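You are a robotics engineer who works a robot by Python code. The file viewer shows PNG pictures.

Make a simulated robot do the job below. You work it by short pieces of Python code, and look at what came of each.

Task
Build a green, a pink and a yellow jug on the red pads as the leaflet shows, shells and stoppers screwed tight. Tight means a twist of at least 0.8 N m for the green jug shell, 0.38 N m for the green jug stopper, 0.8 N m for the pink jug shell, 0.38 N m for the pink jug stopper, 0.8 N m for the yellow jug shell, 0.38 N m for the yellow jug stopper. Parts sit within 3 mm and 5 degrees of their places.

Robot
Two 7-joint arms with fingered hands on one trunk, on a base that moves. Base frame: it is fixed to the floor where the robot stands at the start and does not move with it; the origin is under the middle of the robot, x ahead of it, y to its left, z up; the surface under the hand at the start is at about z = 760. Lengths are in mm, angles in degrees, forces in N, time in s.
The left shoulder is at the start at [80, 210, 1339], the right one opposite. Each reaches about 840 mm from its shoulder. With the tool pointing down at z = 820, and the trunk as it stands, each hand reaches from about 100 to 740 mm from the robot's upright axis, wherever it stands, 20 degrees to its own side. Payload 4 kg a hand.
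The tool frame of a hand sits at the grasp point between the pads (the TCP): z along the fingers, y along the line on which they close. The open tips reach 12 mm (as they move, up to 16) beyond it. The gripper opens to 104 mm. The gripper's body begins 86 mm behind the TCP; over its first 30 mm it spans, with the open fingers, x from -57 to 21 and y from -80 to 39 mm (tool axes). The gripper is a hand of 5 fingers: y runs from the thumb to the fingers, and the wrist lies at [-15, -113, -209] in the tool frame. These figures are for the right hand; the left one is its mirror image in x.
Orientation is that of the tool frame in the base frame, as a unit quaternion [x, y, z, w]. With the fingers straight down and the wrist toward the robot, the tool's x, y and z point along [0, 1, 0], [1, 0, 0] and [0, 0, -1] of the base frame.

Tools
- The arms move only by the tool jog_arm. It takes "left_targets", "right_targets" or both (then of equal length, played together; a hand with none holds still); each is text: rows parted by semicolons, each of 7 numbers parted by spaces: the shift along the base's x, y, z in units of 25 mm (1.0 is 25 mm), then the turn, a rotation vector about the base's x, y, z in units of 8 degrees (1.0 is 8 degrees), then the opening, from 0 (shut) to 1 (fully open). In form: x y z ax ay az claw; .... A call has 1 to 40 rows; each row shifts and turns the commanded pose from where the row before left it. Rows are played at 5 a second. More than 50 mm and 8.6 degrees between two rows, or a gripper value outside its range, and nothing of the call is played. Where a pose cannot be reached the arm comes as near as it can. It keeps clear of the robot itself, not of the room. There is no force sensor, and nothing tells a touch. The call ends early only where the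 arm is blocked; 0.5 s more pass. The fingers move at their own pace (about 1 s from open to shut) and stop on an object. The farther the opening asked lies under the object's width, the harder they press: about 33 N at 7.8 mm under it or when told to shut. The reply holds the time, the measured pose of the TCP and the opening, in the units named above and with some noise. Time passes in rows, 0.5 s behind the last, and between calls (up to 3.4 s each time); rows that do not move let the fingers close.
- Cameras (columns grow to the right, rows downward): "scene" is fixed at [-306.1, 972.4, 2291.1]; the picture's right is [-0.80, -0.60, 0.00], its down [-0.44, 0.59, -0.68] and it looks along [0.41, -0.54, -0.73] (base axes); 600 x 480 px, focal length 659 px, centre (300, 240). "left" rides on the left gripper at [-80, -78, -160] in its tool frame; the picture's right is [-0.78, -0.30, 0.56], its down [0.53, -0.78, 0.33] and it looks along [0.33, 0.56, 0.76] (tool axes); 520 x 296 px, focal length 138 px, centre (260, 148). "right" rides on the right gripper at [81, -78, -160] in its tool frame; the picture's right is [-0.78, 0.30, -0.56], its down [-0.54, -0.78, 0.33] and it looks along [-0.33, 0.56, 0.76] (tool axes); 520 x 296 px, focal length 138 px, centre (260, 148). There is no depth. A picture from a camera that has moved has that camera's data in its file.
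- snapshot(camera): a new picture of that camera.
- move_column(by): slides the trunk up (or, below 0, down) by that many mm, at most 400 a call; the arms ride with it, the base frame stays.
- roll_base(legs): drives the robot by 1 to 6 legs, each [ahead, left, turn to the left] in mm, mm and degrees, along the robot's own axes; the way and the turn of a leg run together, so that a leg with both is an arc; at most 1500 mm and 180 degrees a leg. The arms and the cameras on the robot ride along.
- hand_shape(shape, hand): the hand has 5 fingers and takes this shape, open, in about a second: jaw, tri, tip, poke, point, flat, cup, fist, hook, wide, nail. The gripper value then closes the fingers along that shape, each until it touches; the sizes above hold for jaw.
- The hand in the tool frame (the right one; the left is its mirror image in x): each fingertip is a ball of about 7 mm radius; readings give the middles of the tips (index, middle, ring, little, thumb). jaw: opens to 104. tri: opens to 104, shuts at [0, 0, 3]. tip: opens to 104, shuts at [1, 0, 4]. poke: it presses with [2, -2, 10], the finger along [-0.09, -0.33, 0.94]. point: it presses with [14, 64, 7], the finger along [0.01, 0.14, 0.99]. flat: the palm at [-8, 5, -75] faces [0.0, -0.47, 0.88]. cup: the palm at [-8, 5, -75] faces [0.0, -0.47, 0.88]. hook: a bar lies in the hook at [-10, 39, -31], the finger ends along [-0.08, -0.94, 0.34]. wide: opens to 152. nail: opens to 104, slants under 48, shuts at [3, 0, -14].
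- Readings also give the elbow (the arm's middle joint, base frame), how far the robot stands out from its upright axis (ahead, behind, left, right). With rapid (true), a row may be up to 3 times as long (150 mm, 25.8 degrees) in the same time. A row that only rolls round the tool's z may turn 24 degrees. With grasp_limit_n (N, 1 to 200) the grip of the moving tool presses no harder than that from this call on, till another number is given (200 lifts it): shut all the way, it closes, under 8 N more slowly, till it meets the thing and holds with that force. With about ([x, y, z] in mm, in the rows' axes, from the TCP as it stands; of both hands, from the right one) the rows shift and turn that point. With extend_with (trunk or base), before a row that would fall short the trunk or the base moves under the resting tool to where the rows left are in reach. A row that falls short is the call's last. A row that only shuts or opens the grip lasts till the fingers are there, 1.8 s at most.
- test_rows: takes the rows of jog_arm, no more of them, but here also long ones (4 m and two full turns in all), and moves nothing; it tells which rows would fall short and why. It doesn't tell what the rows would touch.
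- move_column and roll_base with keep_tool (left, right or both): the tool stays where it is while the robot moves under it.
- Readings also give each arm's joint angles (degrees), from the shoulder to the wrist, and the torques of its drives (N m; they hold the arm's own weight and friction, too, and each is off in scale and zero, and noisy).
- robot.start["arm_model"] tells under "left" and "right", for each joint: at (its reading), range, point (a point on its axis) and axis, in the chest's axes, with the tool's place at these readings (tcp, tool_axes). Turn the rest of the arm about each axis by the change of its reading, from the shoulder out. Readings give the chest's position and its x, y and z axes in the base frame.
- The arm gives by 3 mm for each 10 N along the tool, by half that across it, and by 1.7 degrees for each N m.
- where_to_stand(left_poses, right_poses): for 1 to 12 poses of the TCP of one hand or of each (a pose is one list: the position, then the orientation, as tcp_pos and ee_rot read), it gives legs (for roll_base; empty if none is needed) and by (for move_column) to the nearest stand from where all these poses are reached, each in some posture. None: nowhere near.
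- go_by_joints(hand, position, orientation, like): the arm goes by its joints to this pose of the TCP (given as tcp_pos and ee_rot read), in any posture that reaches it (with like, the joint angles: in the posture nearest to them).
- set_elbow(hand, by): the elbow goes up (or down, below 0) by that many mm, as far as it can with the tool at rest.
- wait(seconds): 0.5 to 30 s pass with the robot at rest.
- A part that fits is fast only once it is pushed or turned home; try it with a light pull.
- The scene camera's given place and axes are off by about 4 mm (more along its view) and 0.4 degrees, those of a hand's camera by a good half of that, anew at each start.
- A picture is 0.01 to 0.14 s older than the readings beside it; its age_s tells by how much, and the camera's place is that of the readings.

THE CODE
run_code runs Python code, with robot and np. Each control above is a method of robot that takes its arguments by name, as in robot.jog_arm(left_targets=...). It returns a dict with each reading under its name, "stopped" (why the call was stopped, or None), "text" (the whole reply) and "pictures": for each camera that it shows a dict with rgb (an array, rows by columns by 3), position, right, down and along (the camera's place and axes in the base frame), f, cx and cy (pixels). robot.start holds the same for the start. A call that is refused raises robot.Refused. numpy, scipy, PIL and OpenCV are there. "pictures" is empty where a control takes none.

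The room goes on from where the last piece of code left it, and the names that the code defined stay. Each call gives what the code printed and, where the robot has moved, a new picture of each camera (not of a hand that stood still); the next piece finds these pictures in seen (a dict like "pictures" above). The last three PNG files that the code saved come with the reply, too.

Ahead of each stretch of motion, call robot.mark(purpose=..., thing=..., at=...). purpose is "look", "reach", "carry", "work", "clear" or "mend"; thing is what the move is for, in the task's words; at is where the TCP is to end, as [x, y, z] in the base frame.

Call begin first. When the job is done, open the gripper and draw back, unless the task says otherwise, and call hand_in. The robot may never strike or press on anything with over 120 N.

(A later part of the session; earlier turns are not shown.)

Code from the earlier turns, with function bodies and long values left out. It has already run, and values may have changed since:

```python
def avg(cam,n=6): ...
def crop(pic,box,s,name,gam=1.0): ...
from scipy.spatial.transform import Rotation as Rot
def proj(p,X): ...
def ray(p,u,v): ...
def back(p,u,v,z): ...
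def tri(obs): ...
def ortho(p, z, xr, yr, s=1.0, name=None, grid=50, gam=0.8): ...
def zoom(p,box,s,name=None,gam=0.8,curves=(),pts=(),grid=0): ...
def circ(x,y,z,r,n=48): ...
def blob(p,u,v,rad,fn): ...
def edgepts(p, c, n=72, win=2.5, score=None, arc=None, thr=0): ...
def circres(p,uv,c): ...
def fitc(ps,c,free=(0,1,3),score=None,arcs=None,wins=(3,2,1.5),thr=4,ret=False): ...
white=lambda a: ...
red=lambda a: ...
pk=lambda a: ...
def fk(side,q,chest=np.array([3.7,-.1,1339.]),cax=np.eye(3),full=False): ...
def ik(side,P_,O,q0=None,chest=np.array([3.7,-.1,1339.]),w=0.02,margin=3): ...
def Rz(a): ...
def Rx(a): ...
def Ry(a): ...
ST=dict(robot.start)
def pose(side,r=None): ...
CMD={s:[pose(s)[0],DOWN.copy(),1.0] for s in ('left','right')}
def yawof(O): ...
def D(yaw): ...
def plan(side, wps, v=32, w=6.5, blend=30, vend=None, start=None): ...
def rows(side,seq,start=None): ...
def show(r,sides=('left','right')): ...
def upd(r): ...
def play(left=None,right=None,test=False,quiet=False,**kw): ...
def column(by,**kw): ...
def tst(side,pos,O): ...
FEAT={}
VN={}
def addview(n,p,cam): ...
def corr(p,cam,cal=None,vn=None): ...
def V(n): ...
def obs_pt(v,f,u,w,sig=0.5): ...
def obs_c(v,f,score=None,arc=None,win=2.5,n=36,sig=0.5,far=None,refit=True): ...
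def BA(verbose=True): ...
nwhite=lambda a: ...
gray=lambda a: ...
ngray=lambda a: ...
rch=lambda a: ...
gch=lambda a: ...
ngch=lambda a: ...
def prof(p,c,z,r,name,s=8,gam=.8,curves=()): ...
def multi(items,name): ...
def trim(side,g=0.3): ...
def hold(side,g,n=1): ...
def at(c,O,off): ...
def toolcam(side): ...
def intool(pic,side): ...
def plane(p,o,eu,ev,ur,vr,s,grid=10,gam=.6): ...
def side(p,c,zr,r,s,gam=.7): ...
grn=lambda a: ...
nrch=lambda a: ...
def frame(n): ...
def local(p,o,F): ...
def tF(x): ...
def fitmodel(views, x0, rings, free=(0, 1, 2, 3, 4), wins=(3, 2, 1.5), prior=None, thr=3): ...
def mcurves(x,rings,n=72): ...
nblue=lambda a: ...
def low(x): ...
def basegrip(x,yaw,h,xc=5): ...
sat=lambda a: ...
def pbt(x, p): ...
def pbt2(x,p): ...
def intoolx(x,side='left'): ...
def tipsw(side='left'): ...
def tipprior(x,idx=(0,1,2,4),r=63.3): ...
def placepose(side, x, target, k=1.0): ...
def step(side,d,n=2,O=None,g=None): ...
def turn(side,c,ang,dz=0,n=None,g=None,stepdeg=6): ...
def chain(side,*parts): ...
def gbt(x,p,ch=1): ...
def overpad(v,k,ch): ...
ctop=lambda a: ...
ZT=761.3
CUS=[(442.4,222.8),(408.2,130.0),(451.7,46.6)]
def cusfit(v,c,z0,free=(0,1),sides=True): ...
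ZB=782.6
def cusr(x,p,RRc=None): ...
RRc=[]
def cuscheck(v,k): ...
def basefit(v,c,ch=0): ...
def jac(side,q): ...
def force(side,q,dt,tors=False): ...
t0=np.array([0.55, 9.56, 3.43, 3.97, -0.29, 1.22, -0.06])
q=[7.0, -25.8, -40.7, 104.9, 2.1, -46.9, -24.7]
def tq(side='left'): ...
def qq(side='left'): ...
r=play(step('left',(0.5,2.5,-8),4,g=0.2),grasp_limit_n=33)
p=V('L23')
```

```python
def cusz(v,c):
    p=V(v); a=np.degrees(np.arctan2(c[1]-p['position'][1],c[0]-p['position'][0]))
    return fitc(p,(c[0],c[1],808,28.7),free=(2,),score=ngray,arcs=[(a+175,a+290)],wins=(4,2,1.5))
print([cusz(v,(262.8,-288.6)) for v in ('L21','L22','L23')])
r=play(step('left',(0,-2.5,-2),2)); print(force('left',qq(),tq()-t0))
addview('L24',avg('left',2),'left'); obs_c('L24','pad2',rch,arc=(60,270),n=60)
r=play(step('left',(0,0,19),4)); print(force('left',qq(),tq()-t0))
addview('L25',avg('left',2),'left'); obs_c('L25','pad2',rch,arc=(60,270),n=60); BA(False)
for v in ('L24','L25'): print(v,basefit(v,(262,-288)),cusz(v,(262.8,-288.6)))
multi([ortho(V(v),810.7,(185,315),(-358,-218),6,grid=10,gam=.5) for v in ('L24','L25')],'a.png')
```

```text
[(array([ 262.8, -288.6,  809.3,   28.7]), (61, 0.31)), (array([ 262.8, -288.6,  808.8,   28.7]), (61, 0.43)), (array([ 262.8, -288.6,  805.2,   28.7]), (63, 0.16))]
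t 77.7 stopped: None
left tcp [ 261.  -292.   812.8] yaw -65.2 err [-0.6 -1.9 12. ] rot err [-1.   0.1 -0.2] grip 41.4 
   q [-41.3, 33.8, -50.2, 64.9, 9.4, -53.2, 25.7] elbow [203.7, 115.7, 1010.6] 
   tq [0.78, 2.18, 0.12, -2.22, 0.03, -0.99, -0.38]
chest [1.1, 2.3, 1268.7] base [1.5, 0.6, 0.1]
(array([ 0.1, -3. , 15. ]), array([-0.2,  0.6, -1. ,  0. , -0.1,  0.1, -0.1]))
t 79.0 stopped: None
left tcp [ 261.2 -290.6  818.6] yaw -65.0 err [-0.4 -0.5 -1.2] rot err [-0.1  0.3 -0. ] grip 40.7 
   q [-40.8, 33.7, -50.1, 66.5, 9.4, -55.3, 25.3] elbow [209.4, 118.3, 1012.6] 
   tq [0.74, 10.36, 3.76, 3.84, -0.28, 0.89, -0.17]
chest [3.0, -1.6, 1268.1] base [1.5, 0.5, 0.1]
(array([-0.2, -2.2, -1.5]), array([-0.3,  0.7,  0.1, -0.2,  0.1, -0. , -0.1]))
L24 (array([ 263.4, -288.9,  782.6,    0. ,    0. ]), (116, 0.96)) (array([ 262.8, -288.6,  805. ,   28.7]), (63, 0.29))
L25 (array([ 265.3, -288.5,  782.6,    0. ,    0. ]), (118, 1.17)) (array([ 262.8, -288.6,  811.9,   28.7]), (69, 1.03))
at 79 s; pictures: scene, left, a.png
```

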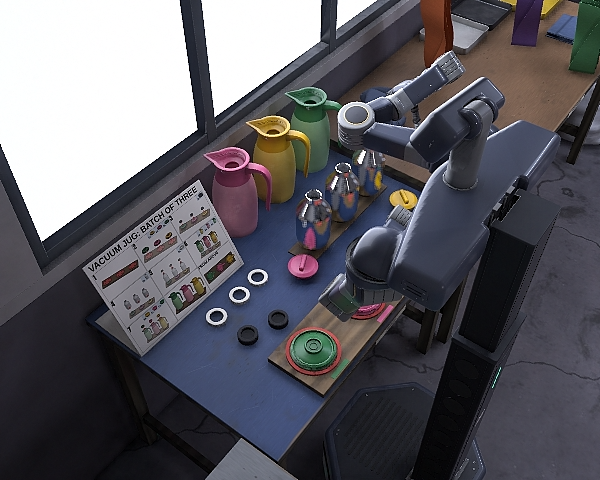

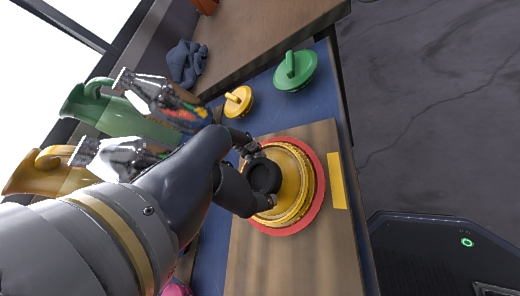

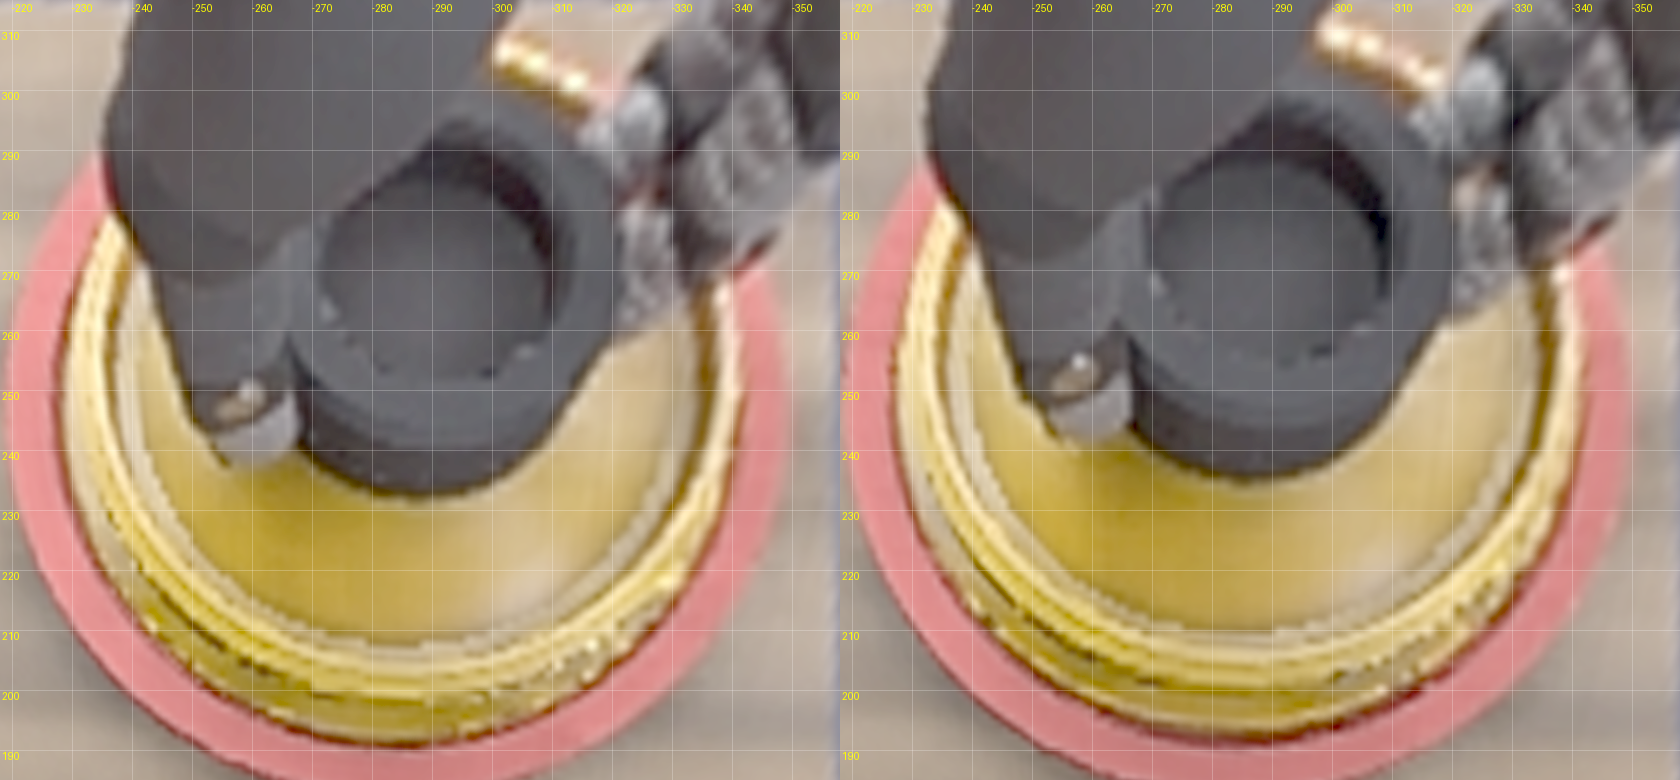

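```python
robot.mark(purpose='clear',thing='cushion',at=[262,-290,860])
s=chain('left',lambda:step('left',(0,0,-6),2),lambda:hold('left',CMD['left'][2],1),lambda:hold('left',0.74)); play(s,quiet=True)
robot.mark(purpose='reach',thing='cushion',at=[408,130,774])
c=CMD['left'][0]; O=D(-45); g=np.r_[CUS[1],774.3]
r=play(plan('left',[(c+[0,0,42],None,None,22),((330,-80,866),D(-55),0.76,38),(g+[-8,-15,55],O,0.76,36),(g+[0,0,30],O,None,20)]))
addview('L26',avg('left',2),'left'); print(cusfit('L26',CUS[1],ZT),pose('left')[0])
zoom(V('L26'),(200,0,520,296),4.5,'a.png',gam=.6,curves=[circ(*CUS[1],778,28.5),circ(*CUS[1],761,28.5)])
```

```text
t 85.0 stopped: None
left tcp [408.5 129.  802.6] yaw -45.2 err [ 0.3 -1.  -1.7] rot err [ 0.1  0.1 -0.2] grip 79.1 
   q [17.8, -4.0, -14.6, 98.2, 27.6, -70.3, -52.4] elbow [38.4, 203.8, 971.1] 
   tq [0.23, 3.9, 0.29, 4.26, 0.74, 0.82, -0.02]
chest [3.5, -0.6, 1268.1] base [1.5, 0.6, 0.1]
(array([408.2, 130.8, 761.3,   0. ,   0. ]), (96, 0.47)) [408.5 129.  802.6]
at 85 s; pictures: scene, left, a.png
```

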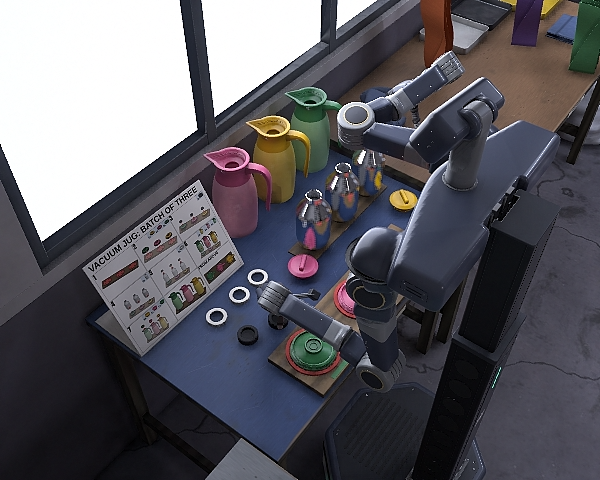

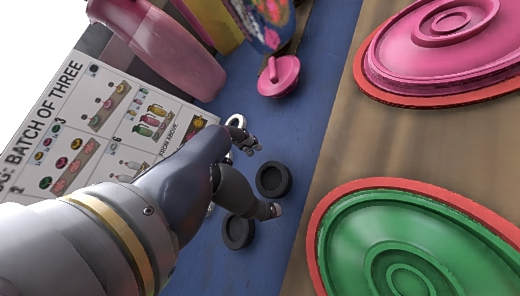

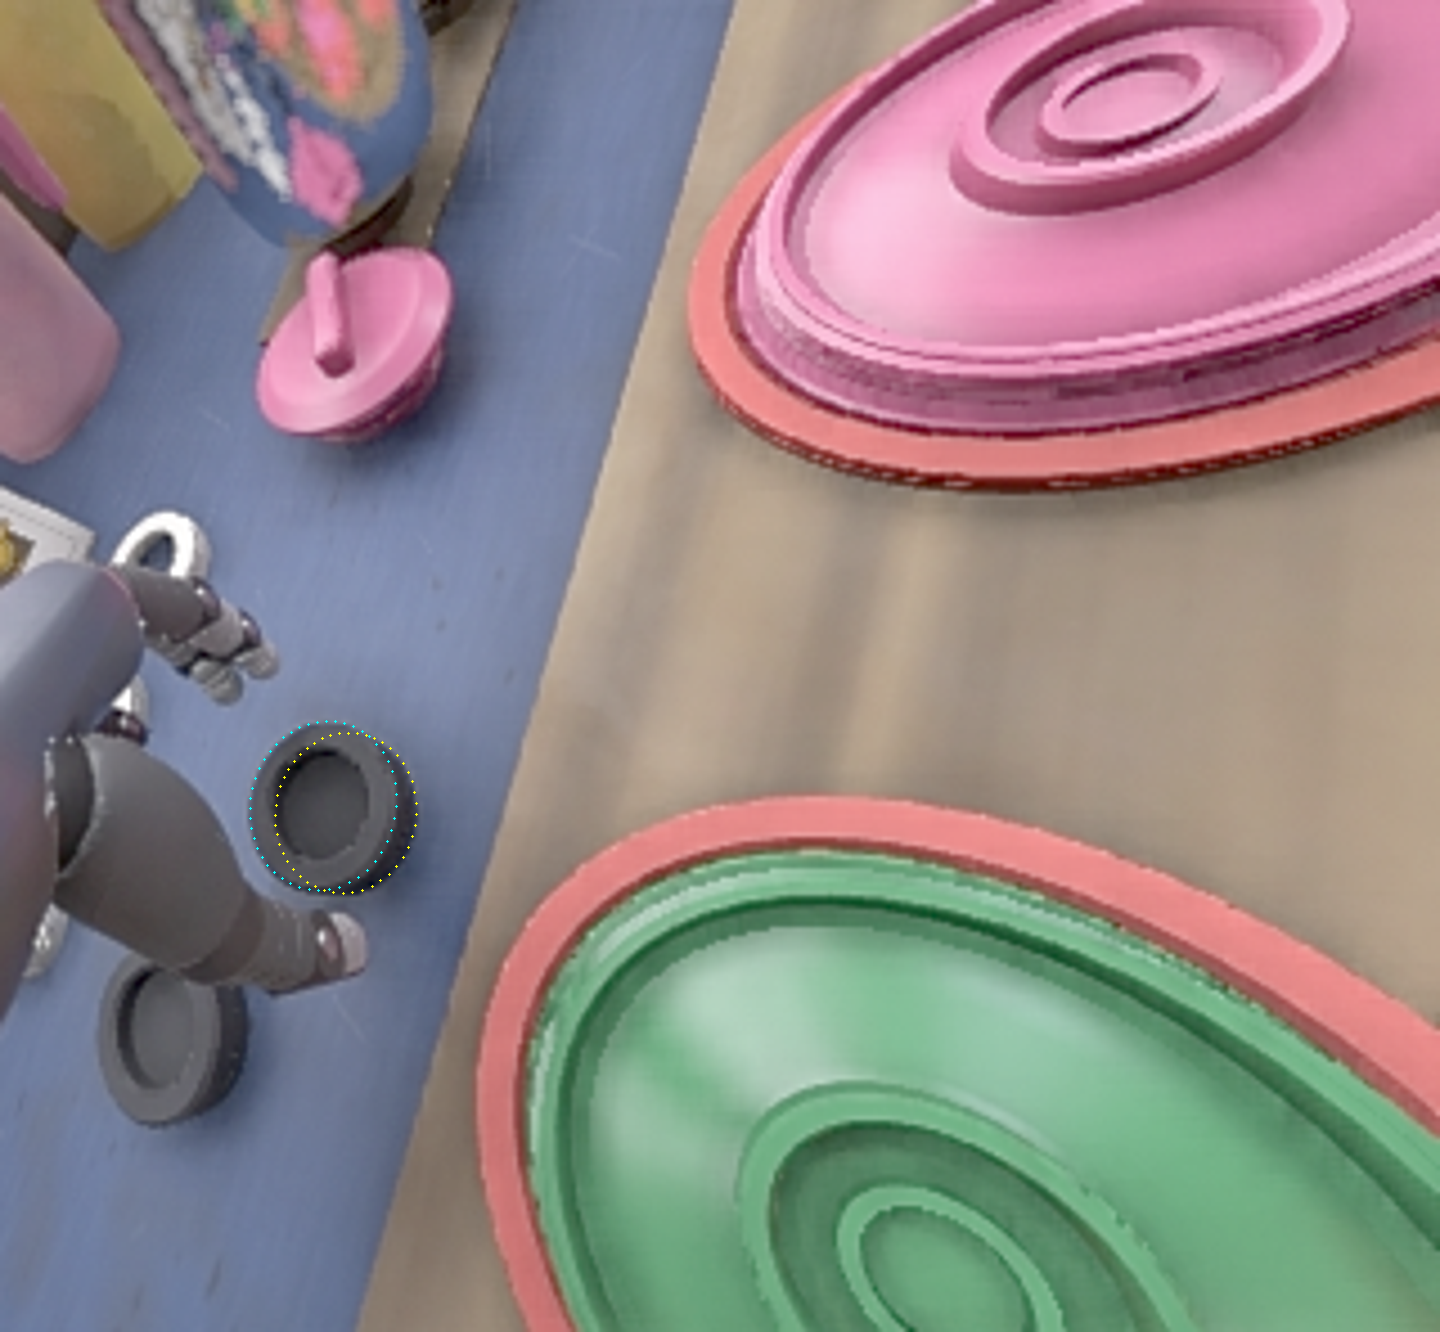

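```python
obs_c('L26','pad0',rch,arc=(-130,40),n=50); obs_c('L26','pad1',rch,arc=(0,120),n=50); BA(False)
BASE={2:np.array([262.8,-288.6])}
xb,i=fitmodel([V('L26')],np.r_[FEAT['pad0'][:2],ZB,0,0],[(17.9,54.4,ngch,(-130,40)),(28.3,20.4,ngch,(-130,40)),(24.8,9,ngch,(-130,40))],free=(0,1)); print(xb,i,FEAT['pad0']); BASE[0]=xb[:2]
xb,i=fitmodel([V('L26'),V('L13')],np.r_[FEAT['pad1'][:2],ZB,0,0],[(17.9,54.4,nrch,70),(28.3,20.4,nrch,70),(24.8,9,nrch,80)],free=(0,1)); print(xb,i,FEAT['pad1']); BASE[1]=xb[:2]
trim('left',0.25)
def cushion_pick(k,yaw,v):
    O=D(-45); g=np.r_[CUS[k],774.6]
    play(plan('left',[(g,O,None,14)]),quiet=True)
    r=play(hold('left',0.22),grasp_limit_n=30); print(r['left_fingertips'])
    addview(v,avg('left',2),'left'); xc,_=cusfit(v,CUS[k],ZT); P_,Om=pose('left'); offT=Om.T@(xc[:3]-P_); print('in tool',offT)
    return offT
def cushion_over(v,k,offT,ch):
    addview(v,avg('left',3),'left'); a=yawof(pose('left')[1])+65
    obs_c(v,'pad%d'%k,rch,arc=(a+60,a+270),n=60); BA(False); p=V(v)
    x0=np.r_[pose('left')[0]+pose('left')[1]@(offT-[0,0,.7]),0,0]
    x,i=fitmodel([p],x0,cusr(x0,p,RRc),thr=1,wins=(3,2,1.5),prior=lambda x:np.r_[(x[2]-x0[2])/.3,x[3:]/1.5]); xb=basefit(v,BASE[k],ch)
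    print('cushion',x,i,'base',xb,BASE[k],'view',VN[v])
    zoom(p,(225,125,345,245),8,'a.png',gam=.6,curves=mcurves(x,[(0,28.5),(16.7,28.3)])+mcurves(xb[0],[(10.9,48.6),(17.9,54.2)]))
    return x,xb[0]
offT=cushion_pick(1,-45,'L27')
robot.mark(purpose='carry',thing='cushion',at=[262,-64,820])
O2=D(-50); t=np.r_[BASE[1],ZB+28.3+10]-O2@offT
c=CMD['left'][0]
r=play(plan('left',[(c+[-5,-5,60],None,None,24),(t+[10,15,16],O2,None,34),(t,O2,None,12)])); t0=tq()
x,xb=cushion_over('L28',1,offT,2)
```

```text
[261.4 162.2 782.6   0.    0. ] (144, 0.54) [261.6 161.6 786.3  75.1]
[260.9 -64.8 782.6   0.    0. ] (221, 0.78) [261.7 -63.5 786.3  75. ]
t 87.6 stopped: None
left tcp [408.  129.2 774.2] yaw -45.2 err [-0.2 -0.8 -0.4] rot err [ 0.1  0.1 -0.2] grip 44.1 
   q [17.8, -4.5, -14.2, 93.2, 28.7, -65.6, -55.6] elbow [36.9, 202.9, 970.0] 
   tq [0.51, 3.79, 0.51, 4.05, 0.62, 0.61, -0.07]
chest [3.4, -0.7, 1268.1] base [1.5, 0.6, 0.1]
[[-9.1, 31.1, 3.5], [9.0, 31.2, 4.3], [24.6, -7.3, -60.2], [35.6, -6.9, -64.7], [-1.6, -33.9, 3.7]]
in tool [ 0.5 -1.6 12.9]
t 90.6 stopped: None
left tcp [262.6 -67.1 834.3] yaw -50.1 err [ 1.1 -0.7  0.5] rot err [-0.1  0.1 -0.1] grip 42.3 
   q [5.6, -19.3, -48.3, 110.0, -6.9, -60.3, -12.3] elbow [-36.0, 214.4, 993.4] 
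   tq [0.14, -0.28, -0.74, 4.22, 0.38, 1.28, -0.16]
chest [2.6, -0.8, 1268.4] base [1.5, 0.6, 0.1]
cushion [260.7 -66.7 821.7   2.6   1.1] (317, 0.98) base (array([263.2, -62.9, 782.6,   0. ,   0. ]), (135, 0.77)) [260.9 -64.8] view [-0.6  0.4 -0.  -0.  -0.1  0. ]
at 91 s; pictures: scene, left, a.png
```

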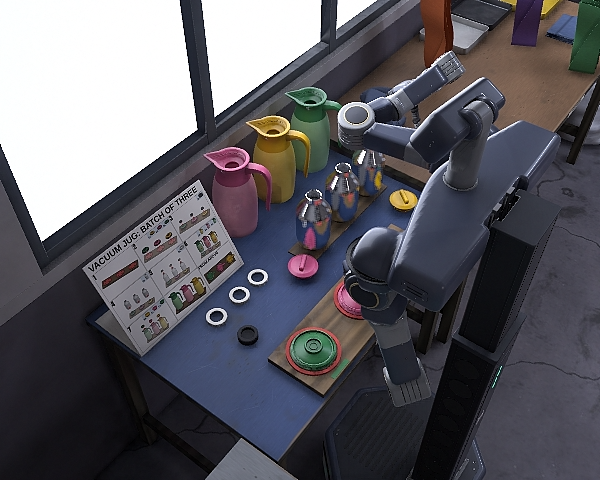

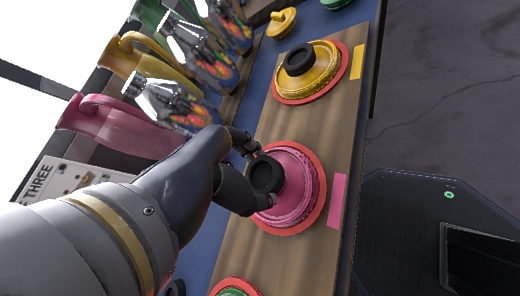

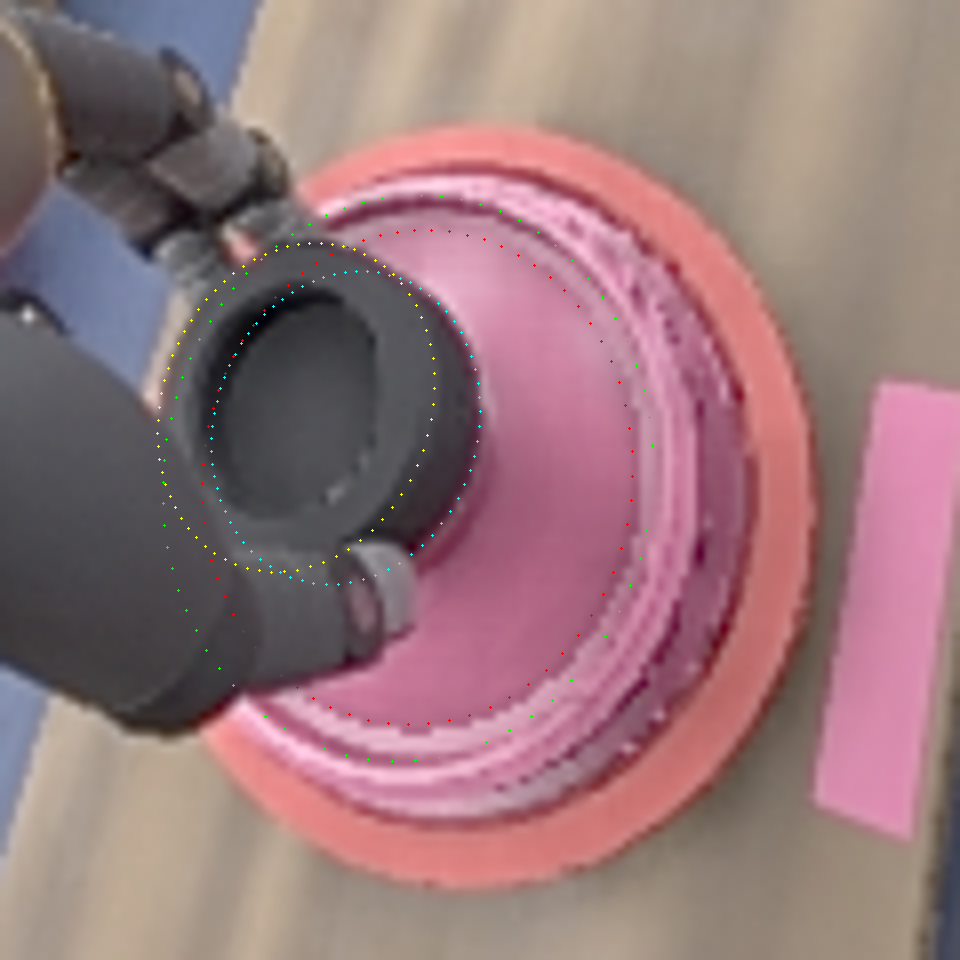

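```python
robot.mark(purpose='work',thing='cushion',at=[263,-63,816])
t,O2=placepose('left',x,(262.4,-63.4,812),0.5)
s=chain('left',lambda:plan('left',[(t,O2,None,6)]),lambda:step('left',(0,0,-21),7))
r=play(s); print(r['left_fingertips'],force('left',qq(),tq()-t0))
def cusdone(v,k,ch):
    addview(v,avg('left',2),'left'); a=yawof(pose('left')[1])+65
    obs_c(v,'pad%d'%k,rch,arc=(a+60,a+270),n=60); BA(False); xb,i=basefit(v,BASE[k],ch); c=xb[:2]-[.5,-.2]
    print('base',xb,'cushion z',cusz(v,c))
    return ortho(V(v),806.7,(185,315),(c[1]-70,c[1]+70),6,grid=10,gam=.5)
cusdone('L29',1,2).save('a.png')
```

```text
t 93.2 stopped: None
left tcp [264.6 -63.  815.1] yaw -50.2 err [ 1.6 -0.2 12. ] rot err [-0.4 -0.5 -0.2] grip 43.0 
   q [5.8, -21.9, -44.2, 107.1, -3.7, -53.4, -17.8] elbow [-44.6, 210.1, 997.7] 
   tq [0.84, -2.7, 2.63, -1.94, -0.97, -1.61, -0.48]
chest [-0.4, -1.0, 1267.6] base [1.5, 0.6, 0.1]
[[-9.0, 29.8, 2.7], [9.0, 28.8, 2.9], [24.9, -4.8, -64.8], [36.7, -5.7, -69.9], [0.4, -35.1, 2.8]] (array([ 2.8, -7.4, 13.5]), array([ 0.1,  0.6,  0.1, -0. ,  0.1, -0.1, -0. ]))
base [263.8 -62.9 782.6   0.    0. ] cushion z (array([263.3, -62.7, 805.1,  28.7]), (62, 0.14))
at 93 s; pictures: scene, left, a.png
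```

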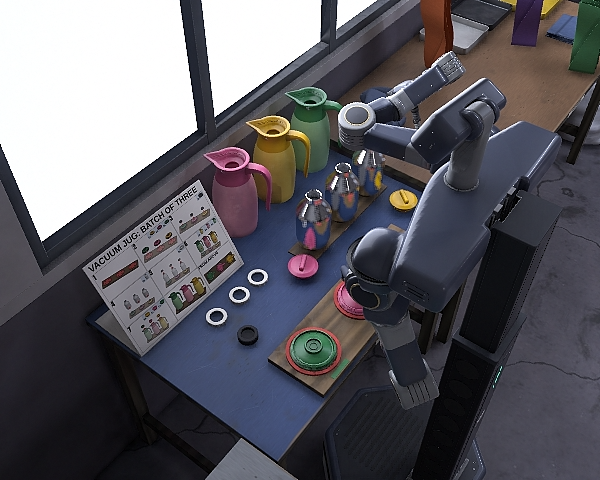

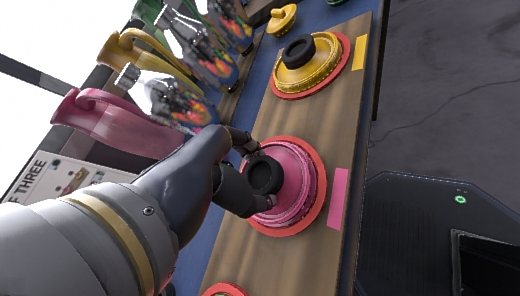

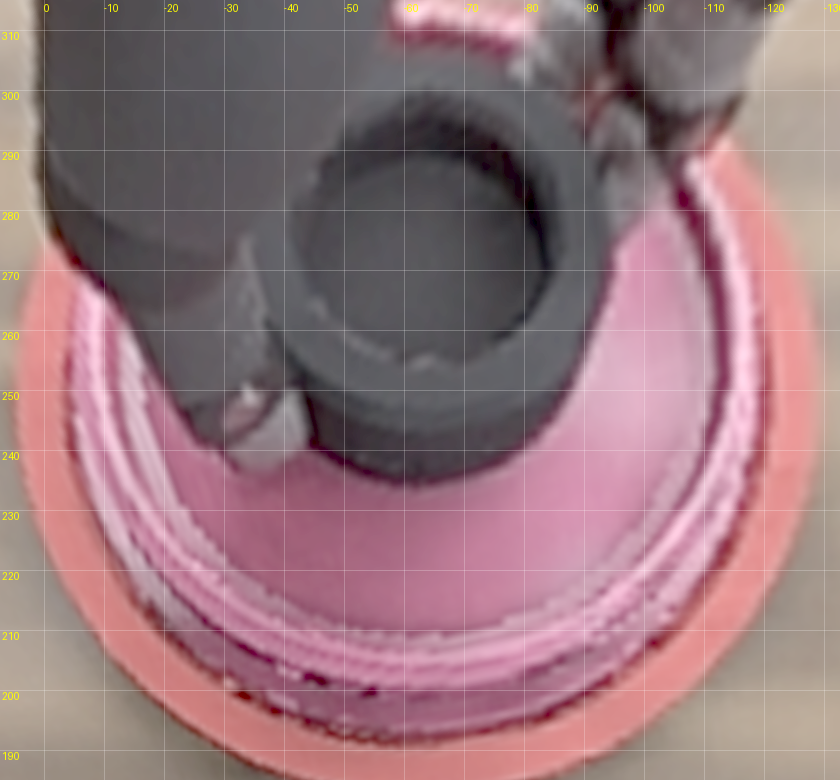

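```python
r=play(step('left',(0,0,18.5),4)); print(force('left',qq(),tq()-t0))
multi([ortho(V('L29'),806.7,(185,315),(-133,7),6,grid=10,gam=.5),cusdone('L30',1,2)],'a.png')
```

```text
t 94.2 stopped: None
left tcp [262.6 -63.5 822. ] yaw -50.2 err [-0.4 -0.7  0.4] rot err [ 0.2 -0.1 -0.2] grip 42.5 
   q [5.7, -21.9, -45.1, 108.8, -4.9, -55.8, -16.7] elbow [-45.3, 211.5, 992.5] 
   tq [0.74, 0.2, -1.48, 4.37, 0.32, 1.07, -0.06]
chest [1.9, -0.7, 1268.1] base [1.5, 0.6, 0.1]
(array([ 0.7, -0.3, -0.9]), array([ 0.7,  0.6, -0.6, -0.1, -0.1, -0.1,  0.1]))
base [263.3 -62.7 782.6   0.    0. ] cushion z (array([262.8, -62.5, 806.8,  28.7]), (63, 0.15))
at 94 s; pictures: scene, left, a.png
```

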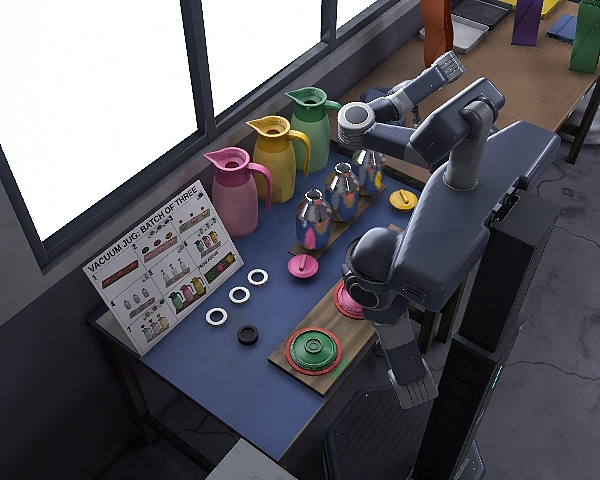

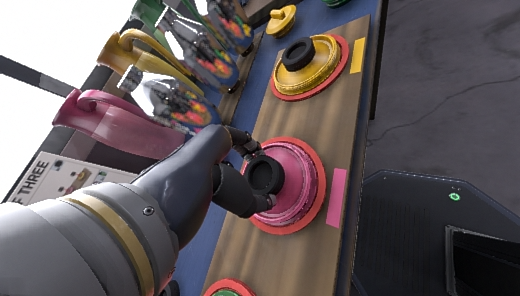

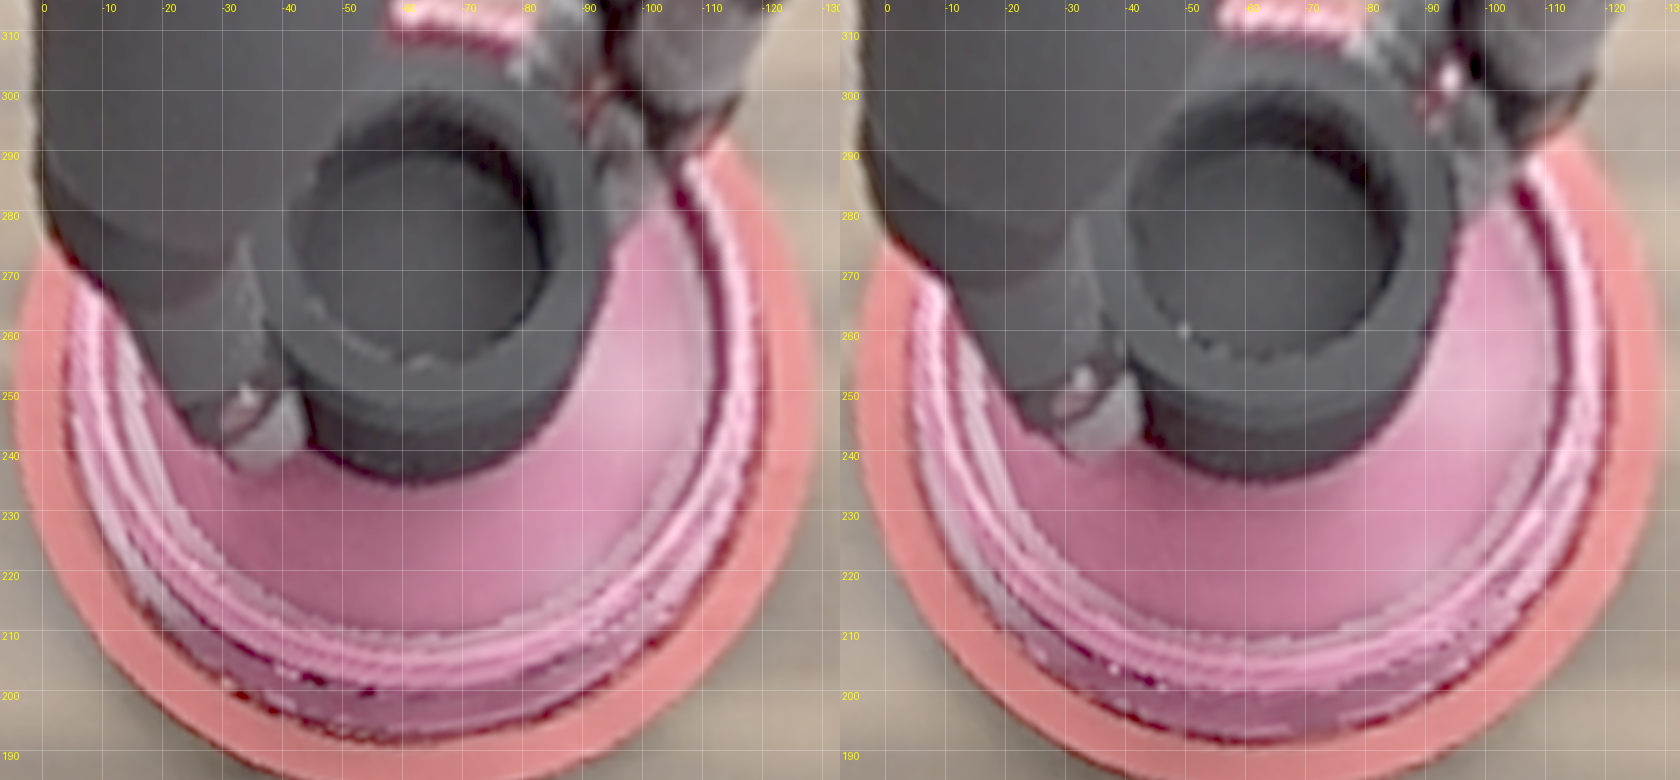

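```python
robot.mark(purpose='clear',thing='cushion',at=[262,-64,860])
s=chain('left',lambda:step('left',(0,0,-6),2),lambda:hold('left',CMD['left'][2],1),lambda:hold('left',0.74)); play(s,quiet=True)
robot.mark(purpose='reach',thing='cushion',at=[442,223,775])
c=CMD['left'][0]; O=D(-45); g=np.r_[CUS[0],774.6]
r=play(plan('left',[(c+[0,0,40],None,None,22),(g+[-15,-25,72],O,0.76,36),(g+[0,0,30],O,None,20)]))
addview('L31',avg('left',2),'left'); xc,i=cusfit('L31',CUS[0],ZT); print(xc,i)
if np.linalg.norm(xc[:2]-CUS[0])<2.5:
    offT=cushion_pick(0,-45,'L32')
    robot.mark(purpose='carry',thing='cushion',at=[262,162,820])
    O2=D(-45); t=np.r_[BASE[0]+[.7,0],ZB+28.3+10]-O2@offT
    c=CMD['left'][0]
    r=play(plan('left',[(c+[-8,-3,62],None,None,24),(t+[15,5,14],O2,None,34),(t,O2,None,12)])); t0=tq()
    x,xb=cushion_over('L33',0,offT,1)
```

```text
t 99.7 stopped: None
left tcp [442.8 224.  806.1] yaw -45.1 err [0.4 1.2 1.5] rot err [-0.3  0.  -0.1] grip 75.9 
   q [24.1, 6.2, -4.7, 89.2, 34.2, -79.5, -66.0] elbow [91.5, 215.8, 968.2] 
   tq [0.33, 5.29, 0.66, 4.04, 0.83, 0.63, -0.08]
chest [3.0, -0.3, 1268.9] base [1.5, 0.6, 0.1]
[441.6 223.4 761.3   0.    0. ] (96, 0.52)
t 102.5 stopped: None
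left tcp [442.6 222.  774.4] yaw -45.1 err [ 0.2 -0.8 -0.2] rot err [-0.1  0.1 -0.1] grip 44.3 
   q [23.9, 5.5, -4.6, 84.2, 34.8, -74.6, -69.3] elbow [87.3, 215.5, 966.9] 
   tq [0.6, 5.55, 0.81, 4.09, 0.82, 0.34, -0.09]
chest [2.9, -0.4, 1268.9] base [1.5, 0.6, 0.1]
[[-9.2, 31.7, 3.6], [9.0, 30.6, 3.0], [24.7, -6.6, -60.4], [35.8, -7.8, -66.3], [-0.3, -32.9, 3.3]]
in tool [-1.3 -1.6 13.1]
t 105.4 stopped: None
left tcp [263.7 162.2 834.8] yaw -45.1 err [-0.4  0.2  0.8] rot err [-0.1  0.1 -0.1] grip 43.0 
   q [22.0, -32.7, -0.5, 122.0, 34.6, -75.6, -71.4] elbow [-85.2, 144.2, 1029.4] 
   tq [0.44, -0.47, -0.52, 3.59, 0.84, 0.55, -0.01]
chest [2.0, -0.0, 1269.2] base [1.5, 0.6, 0.1]
cushion [262.4 162.6 821.8   2.3   1.2] (321, 1.07) base (array([263.2, 162. , 782.6,   0. ,   0. ]), (107, 0.81)) [261.4 162.2] view [-0.2  0.   0.1 -0.  -0.   0. ]
at 105 s; pictures: scene, left, a.png
```

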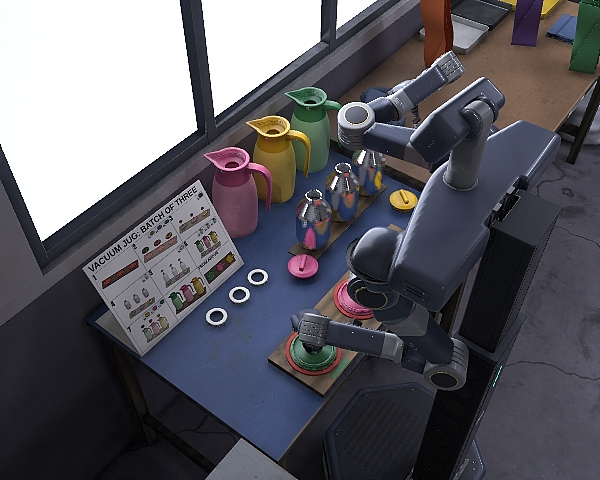

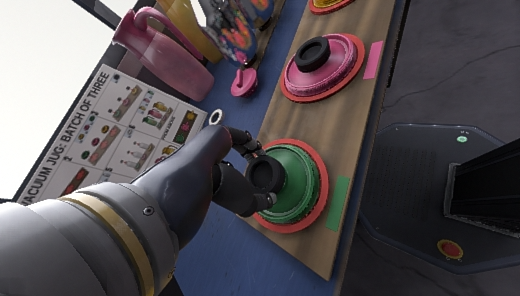

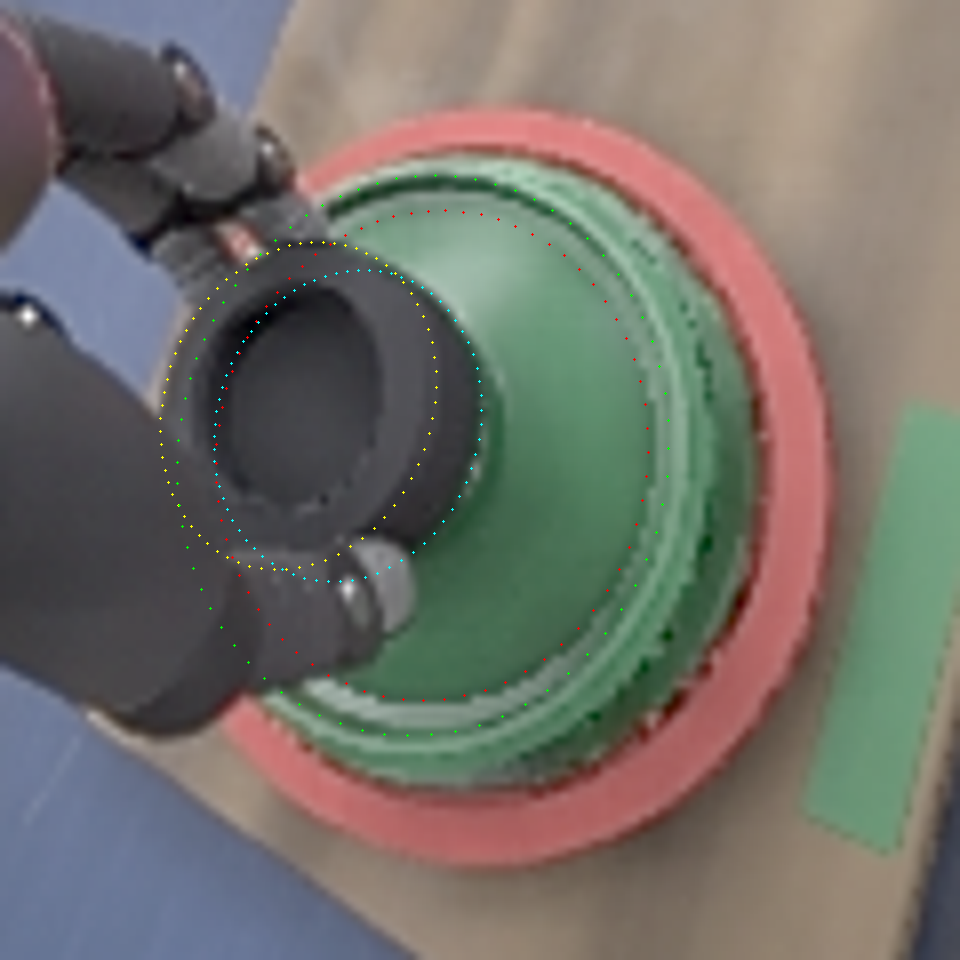

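```python
robot.mark(purpose='work',thing='cushion',at=[263,162,816])
t,O2=placepose('left',x,(262.4,161.7,812),0.5)
s=chain('left',lambda:plan('left',[(t,O2,None,6)]),lambda:step('left',(0,0,-21),7))
r=play(s); print(force('left',qq(),tq()-t0))
im1=cusdone('L34',0,1)
r=play(step('left',(0,0,19),4)); print(force('left',qq(),tq()-t0))
multi([im1,cusdone('L35',0,1)],'a.png')
```

```text
t 107.9 stopped: None
left tcp [264.6 160.1 814.2] yaw -45.2 err [ 0.6 -1.3 11. ] rot err [ 0.1 -0.4 -0.2] grip 43.2 
   q [21.8, -33.0, 0.2, 117.7, 37.2, -71.7, -75.0] elbow [-86.7, 141.3, 1027.7] 
   tq [0.18, -3.44, -0.04, -1.12, -1.1, 0.55, -0.33]
chest [1.1, -1.1, 1268.6] base [1.5, 0.6, 0.1]
(array([-1.1, -0.5, 16. ]), array([-0.4, -1.1, -0.6,  0.4, -0.1,  0. , -0.1]))
base [263.9 161.1 782.6   0.    0. ] cushion z (array([263.4, 161.3, 805.4,  28.7]), (64, 0.15))
t 109.2 stopped: None
left tcp [265.3 160.5 822.2] yaw -45.1 err [ 1.3 -0.9 -0. ] rot err [ 0.2  0.1 -0.1] grip 42.7 
   q [21.6, -33.2, 0.4, 119.4, 36.8, -73.3, -73.8] elbow [-88.9, 143.9, 1028.4] 
   tq [0.37, -0.61, 0.4, 4.31, 0.98, 0.33, -0.06]
chest [3.0, 0.4, 1268.5] base [1.6, 0.6, 0.1]
(array([ 1.9, -1.5, -3.3]), array([-0.2, -0.1,  0.5, -0.1,  0.2, -0.1, -0.1]))
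base [264.5 161.6 782.6   0.    0. ] cushion z (array([264. , 161.8, 807.9,  28.7]), (60, 0.44))
at 109 s; pictures: scene, left, a.png
```

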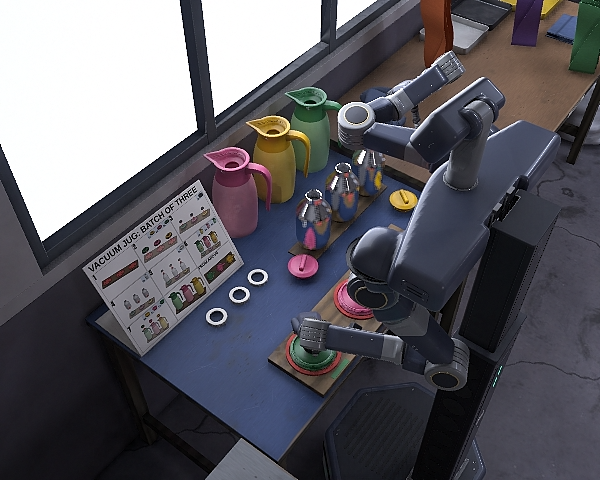

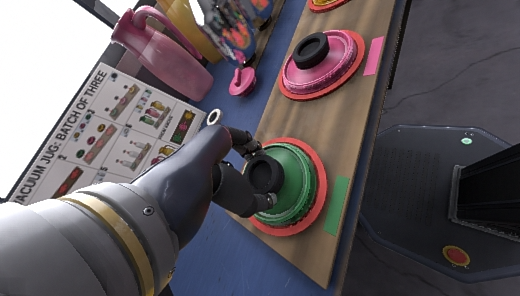

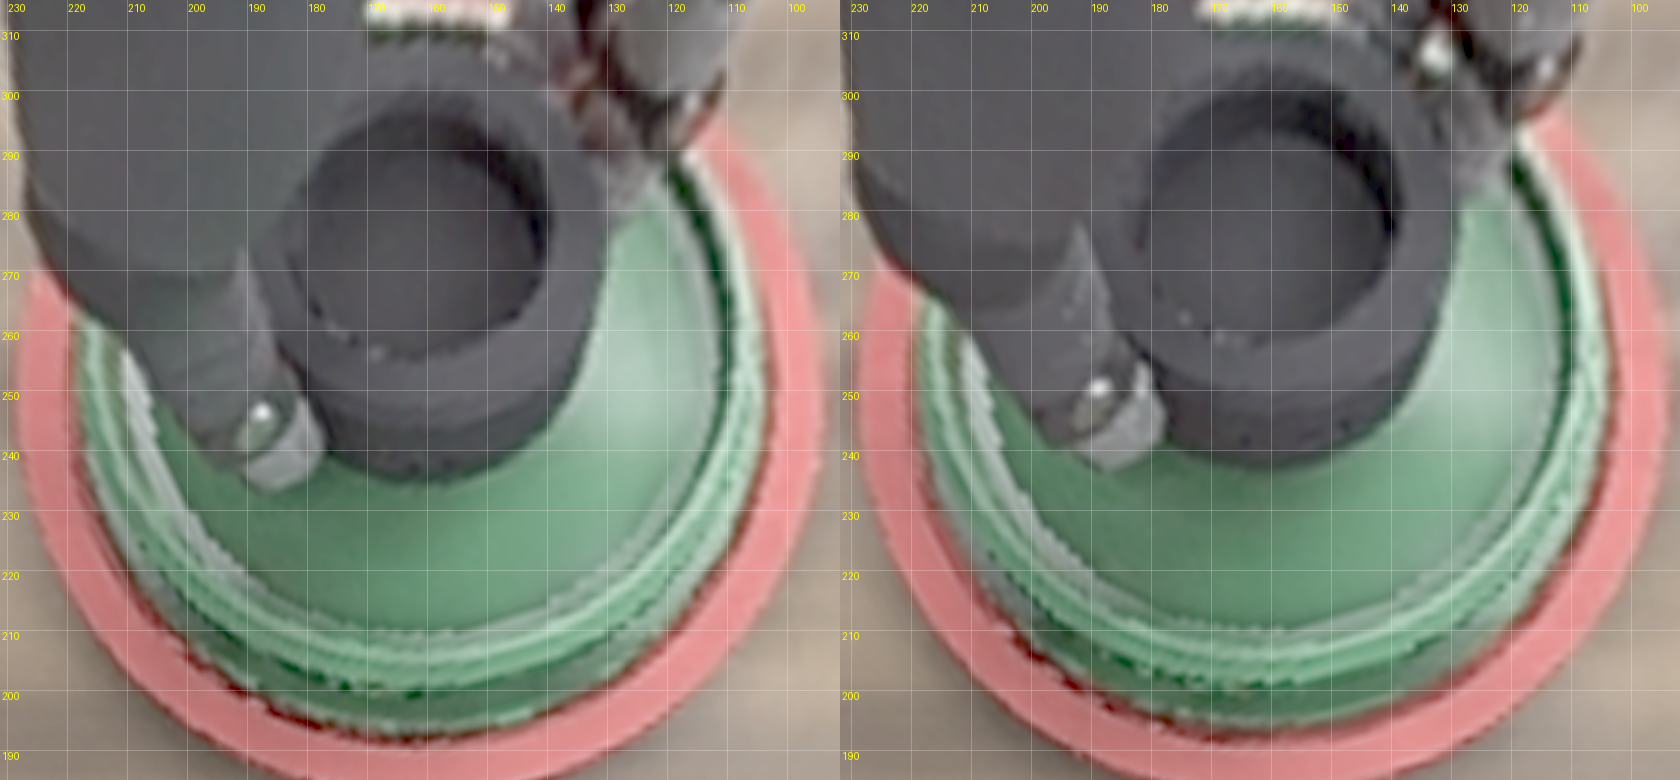

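```python
def ringfit(v,c,ch):
    p=V(v); a=np.degrees(np.arctan2(c[1]-p['position'][1],c[0]-p['position'][0]))
    s=(lambda im:im[...,0]-im[...,2]) if ch==0 else (lambda im:im[...,1]-im[...,0]) if ch==1 else sat
    n=ngch if ch==1 else nrch
    x,i=fitmodel([p],(c[0],c[1],ZB+1,0,0),[(17.9,54.2,n,(a-100,a-50)),(10.9,48.6,s,(a+100,a+290)),(17.9,54.2,n,(a+70,a+95))],free=(0,1,2),wins=(2,1.5))
    cz=fitc(p,(x[0],x[1],x[2]+24,28.7),free=(2,),score=ngray,arcs=[(a+175,a+290)],wins=(4,2,1.5))[0][2]
    return x,i,cz-x[2]
for v,k,ch in [('L21',2,0),('L24',2,0),('L25',2,0),('L29',1,2),('L30',1,2),('L34',0,1),('L35',0,1)]: print(v,ringfit(v,BASE[k],ch))
multi([zoom(V(v),(235,130,335,240),8,grid=10,gam=.5) for v in ('L34','L35')],'a.png')
multi([zoom(V(v),(235,130,335,240),8,grid=10,gam=.5) for v in ('L29','L30')],'b.png')
```

```text
L21 (array([ 262.2, -288.5,  783.4,    0. ,    0. ]), (120, 0.75), np.float64(27.014244587062194))
L24 (array([ 262.6, -288.5,  784.4,    0. ,    0. ]), (117, 0.8), np.float64(20.800054858350563))
L25 (array([ 264. , -287.5,  785.8,    0. ,    0. ]), (118, 0.79), np.float64(22.982015552369262))
L29 (array([263.3, -62.8, 783.7,   0. ,   0. ]), (105, 0.79), np.float64(21.52488174068867))
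L30 (array([262.7, -62.6, 783.8,   0. ,   0. ]), (114, 0.86), np.float64(23.19404092165712))
L34 (array([262.6, 161.5, 784.6,   0. ,   0. ]), (97, 0.78), np.float64(21.969037032277356))
L35 (array([263.7, 161.9, 784.2,   0. ,   0. ]), (104, 0.79), np.float64(24.28800406437915))
at 109 s; pictures: a.png, b.png
```

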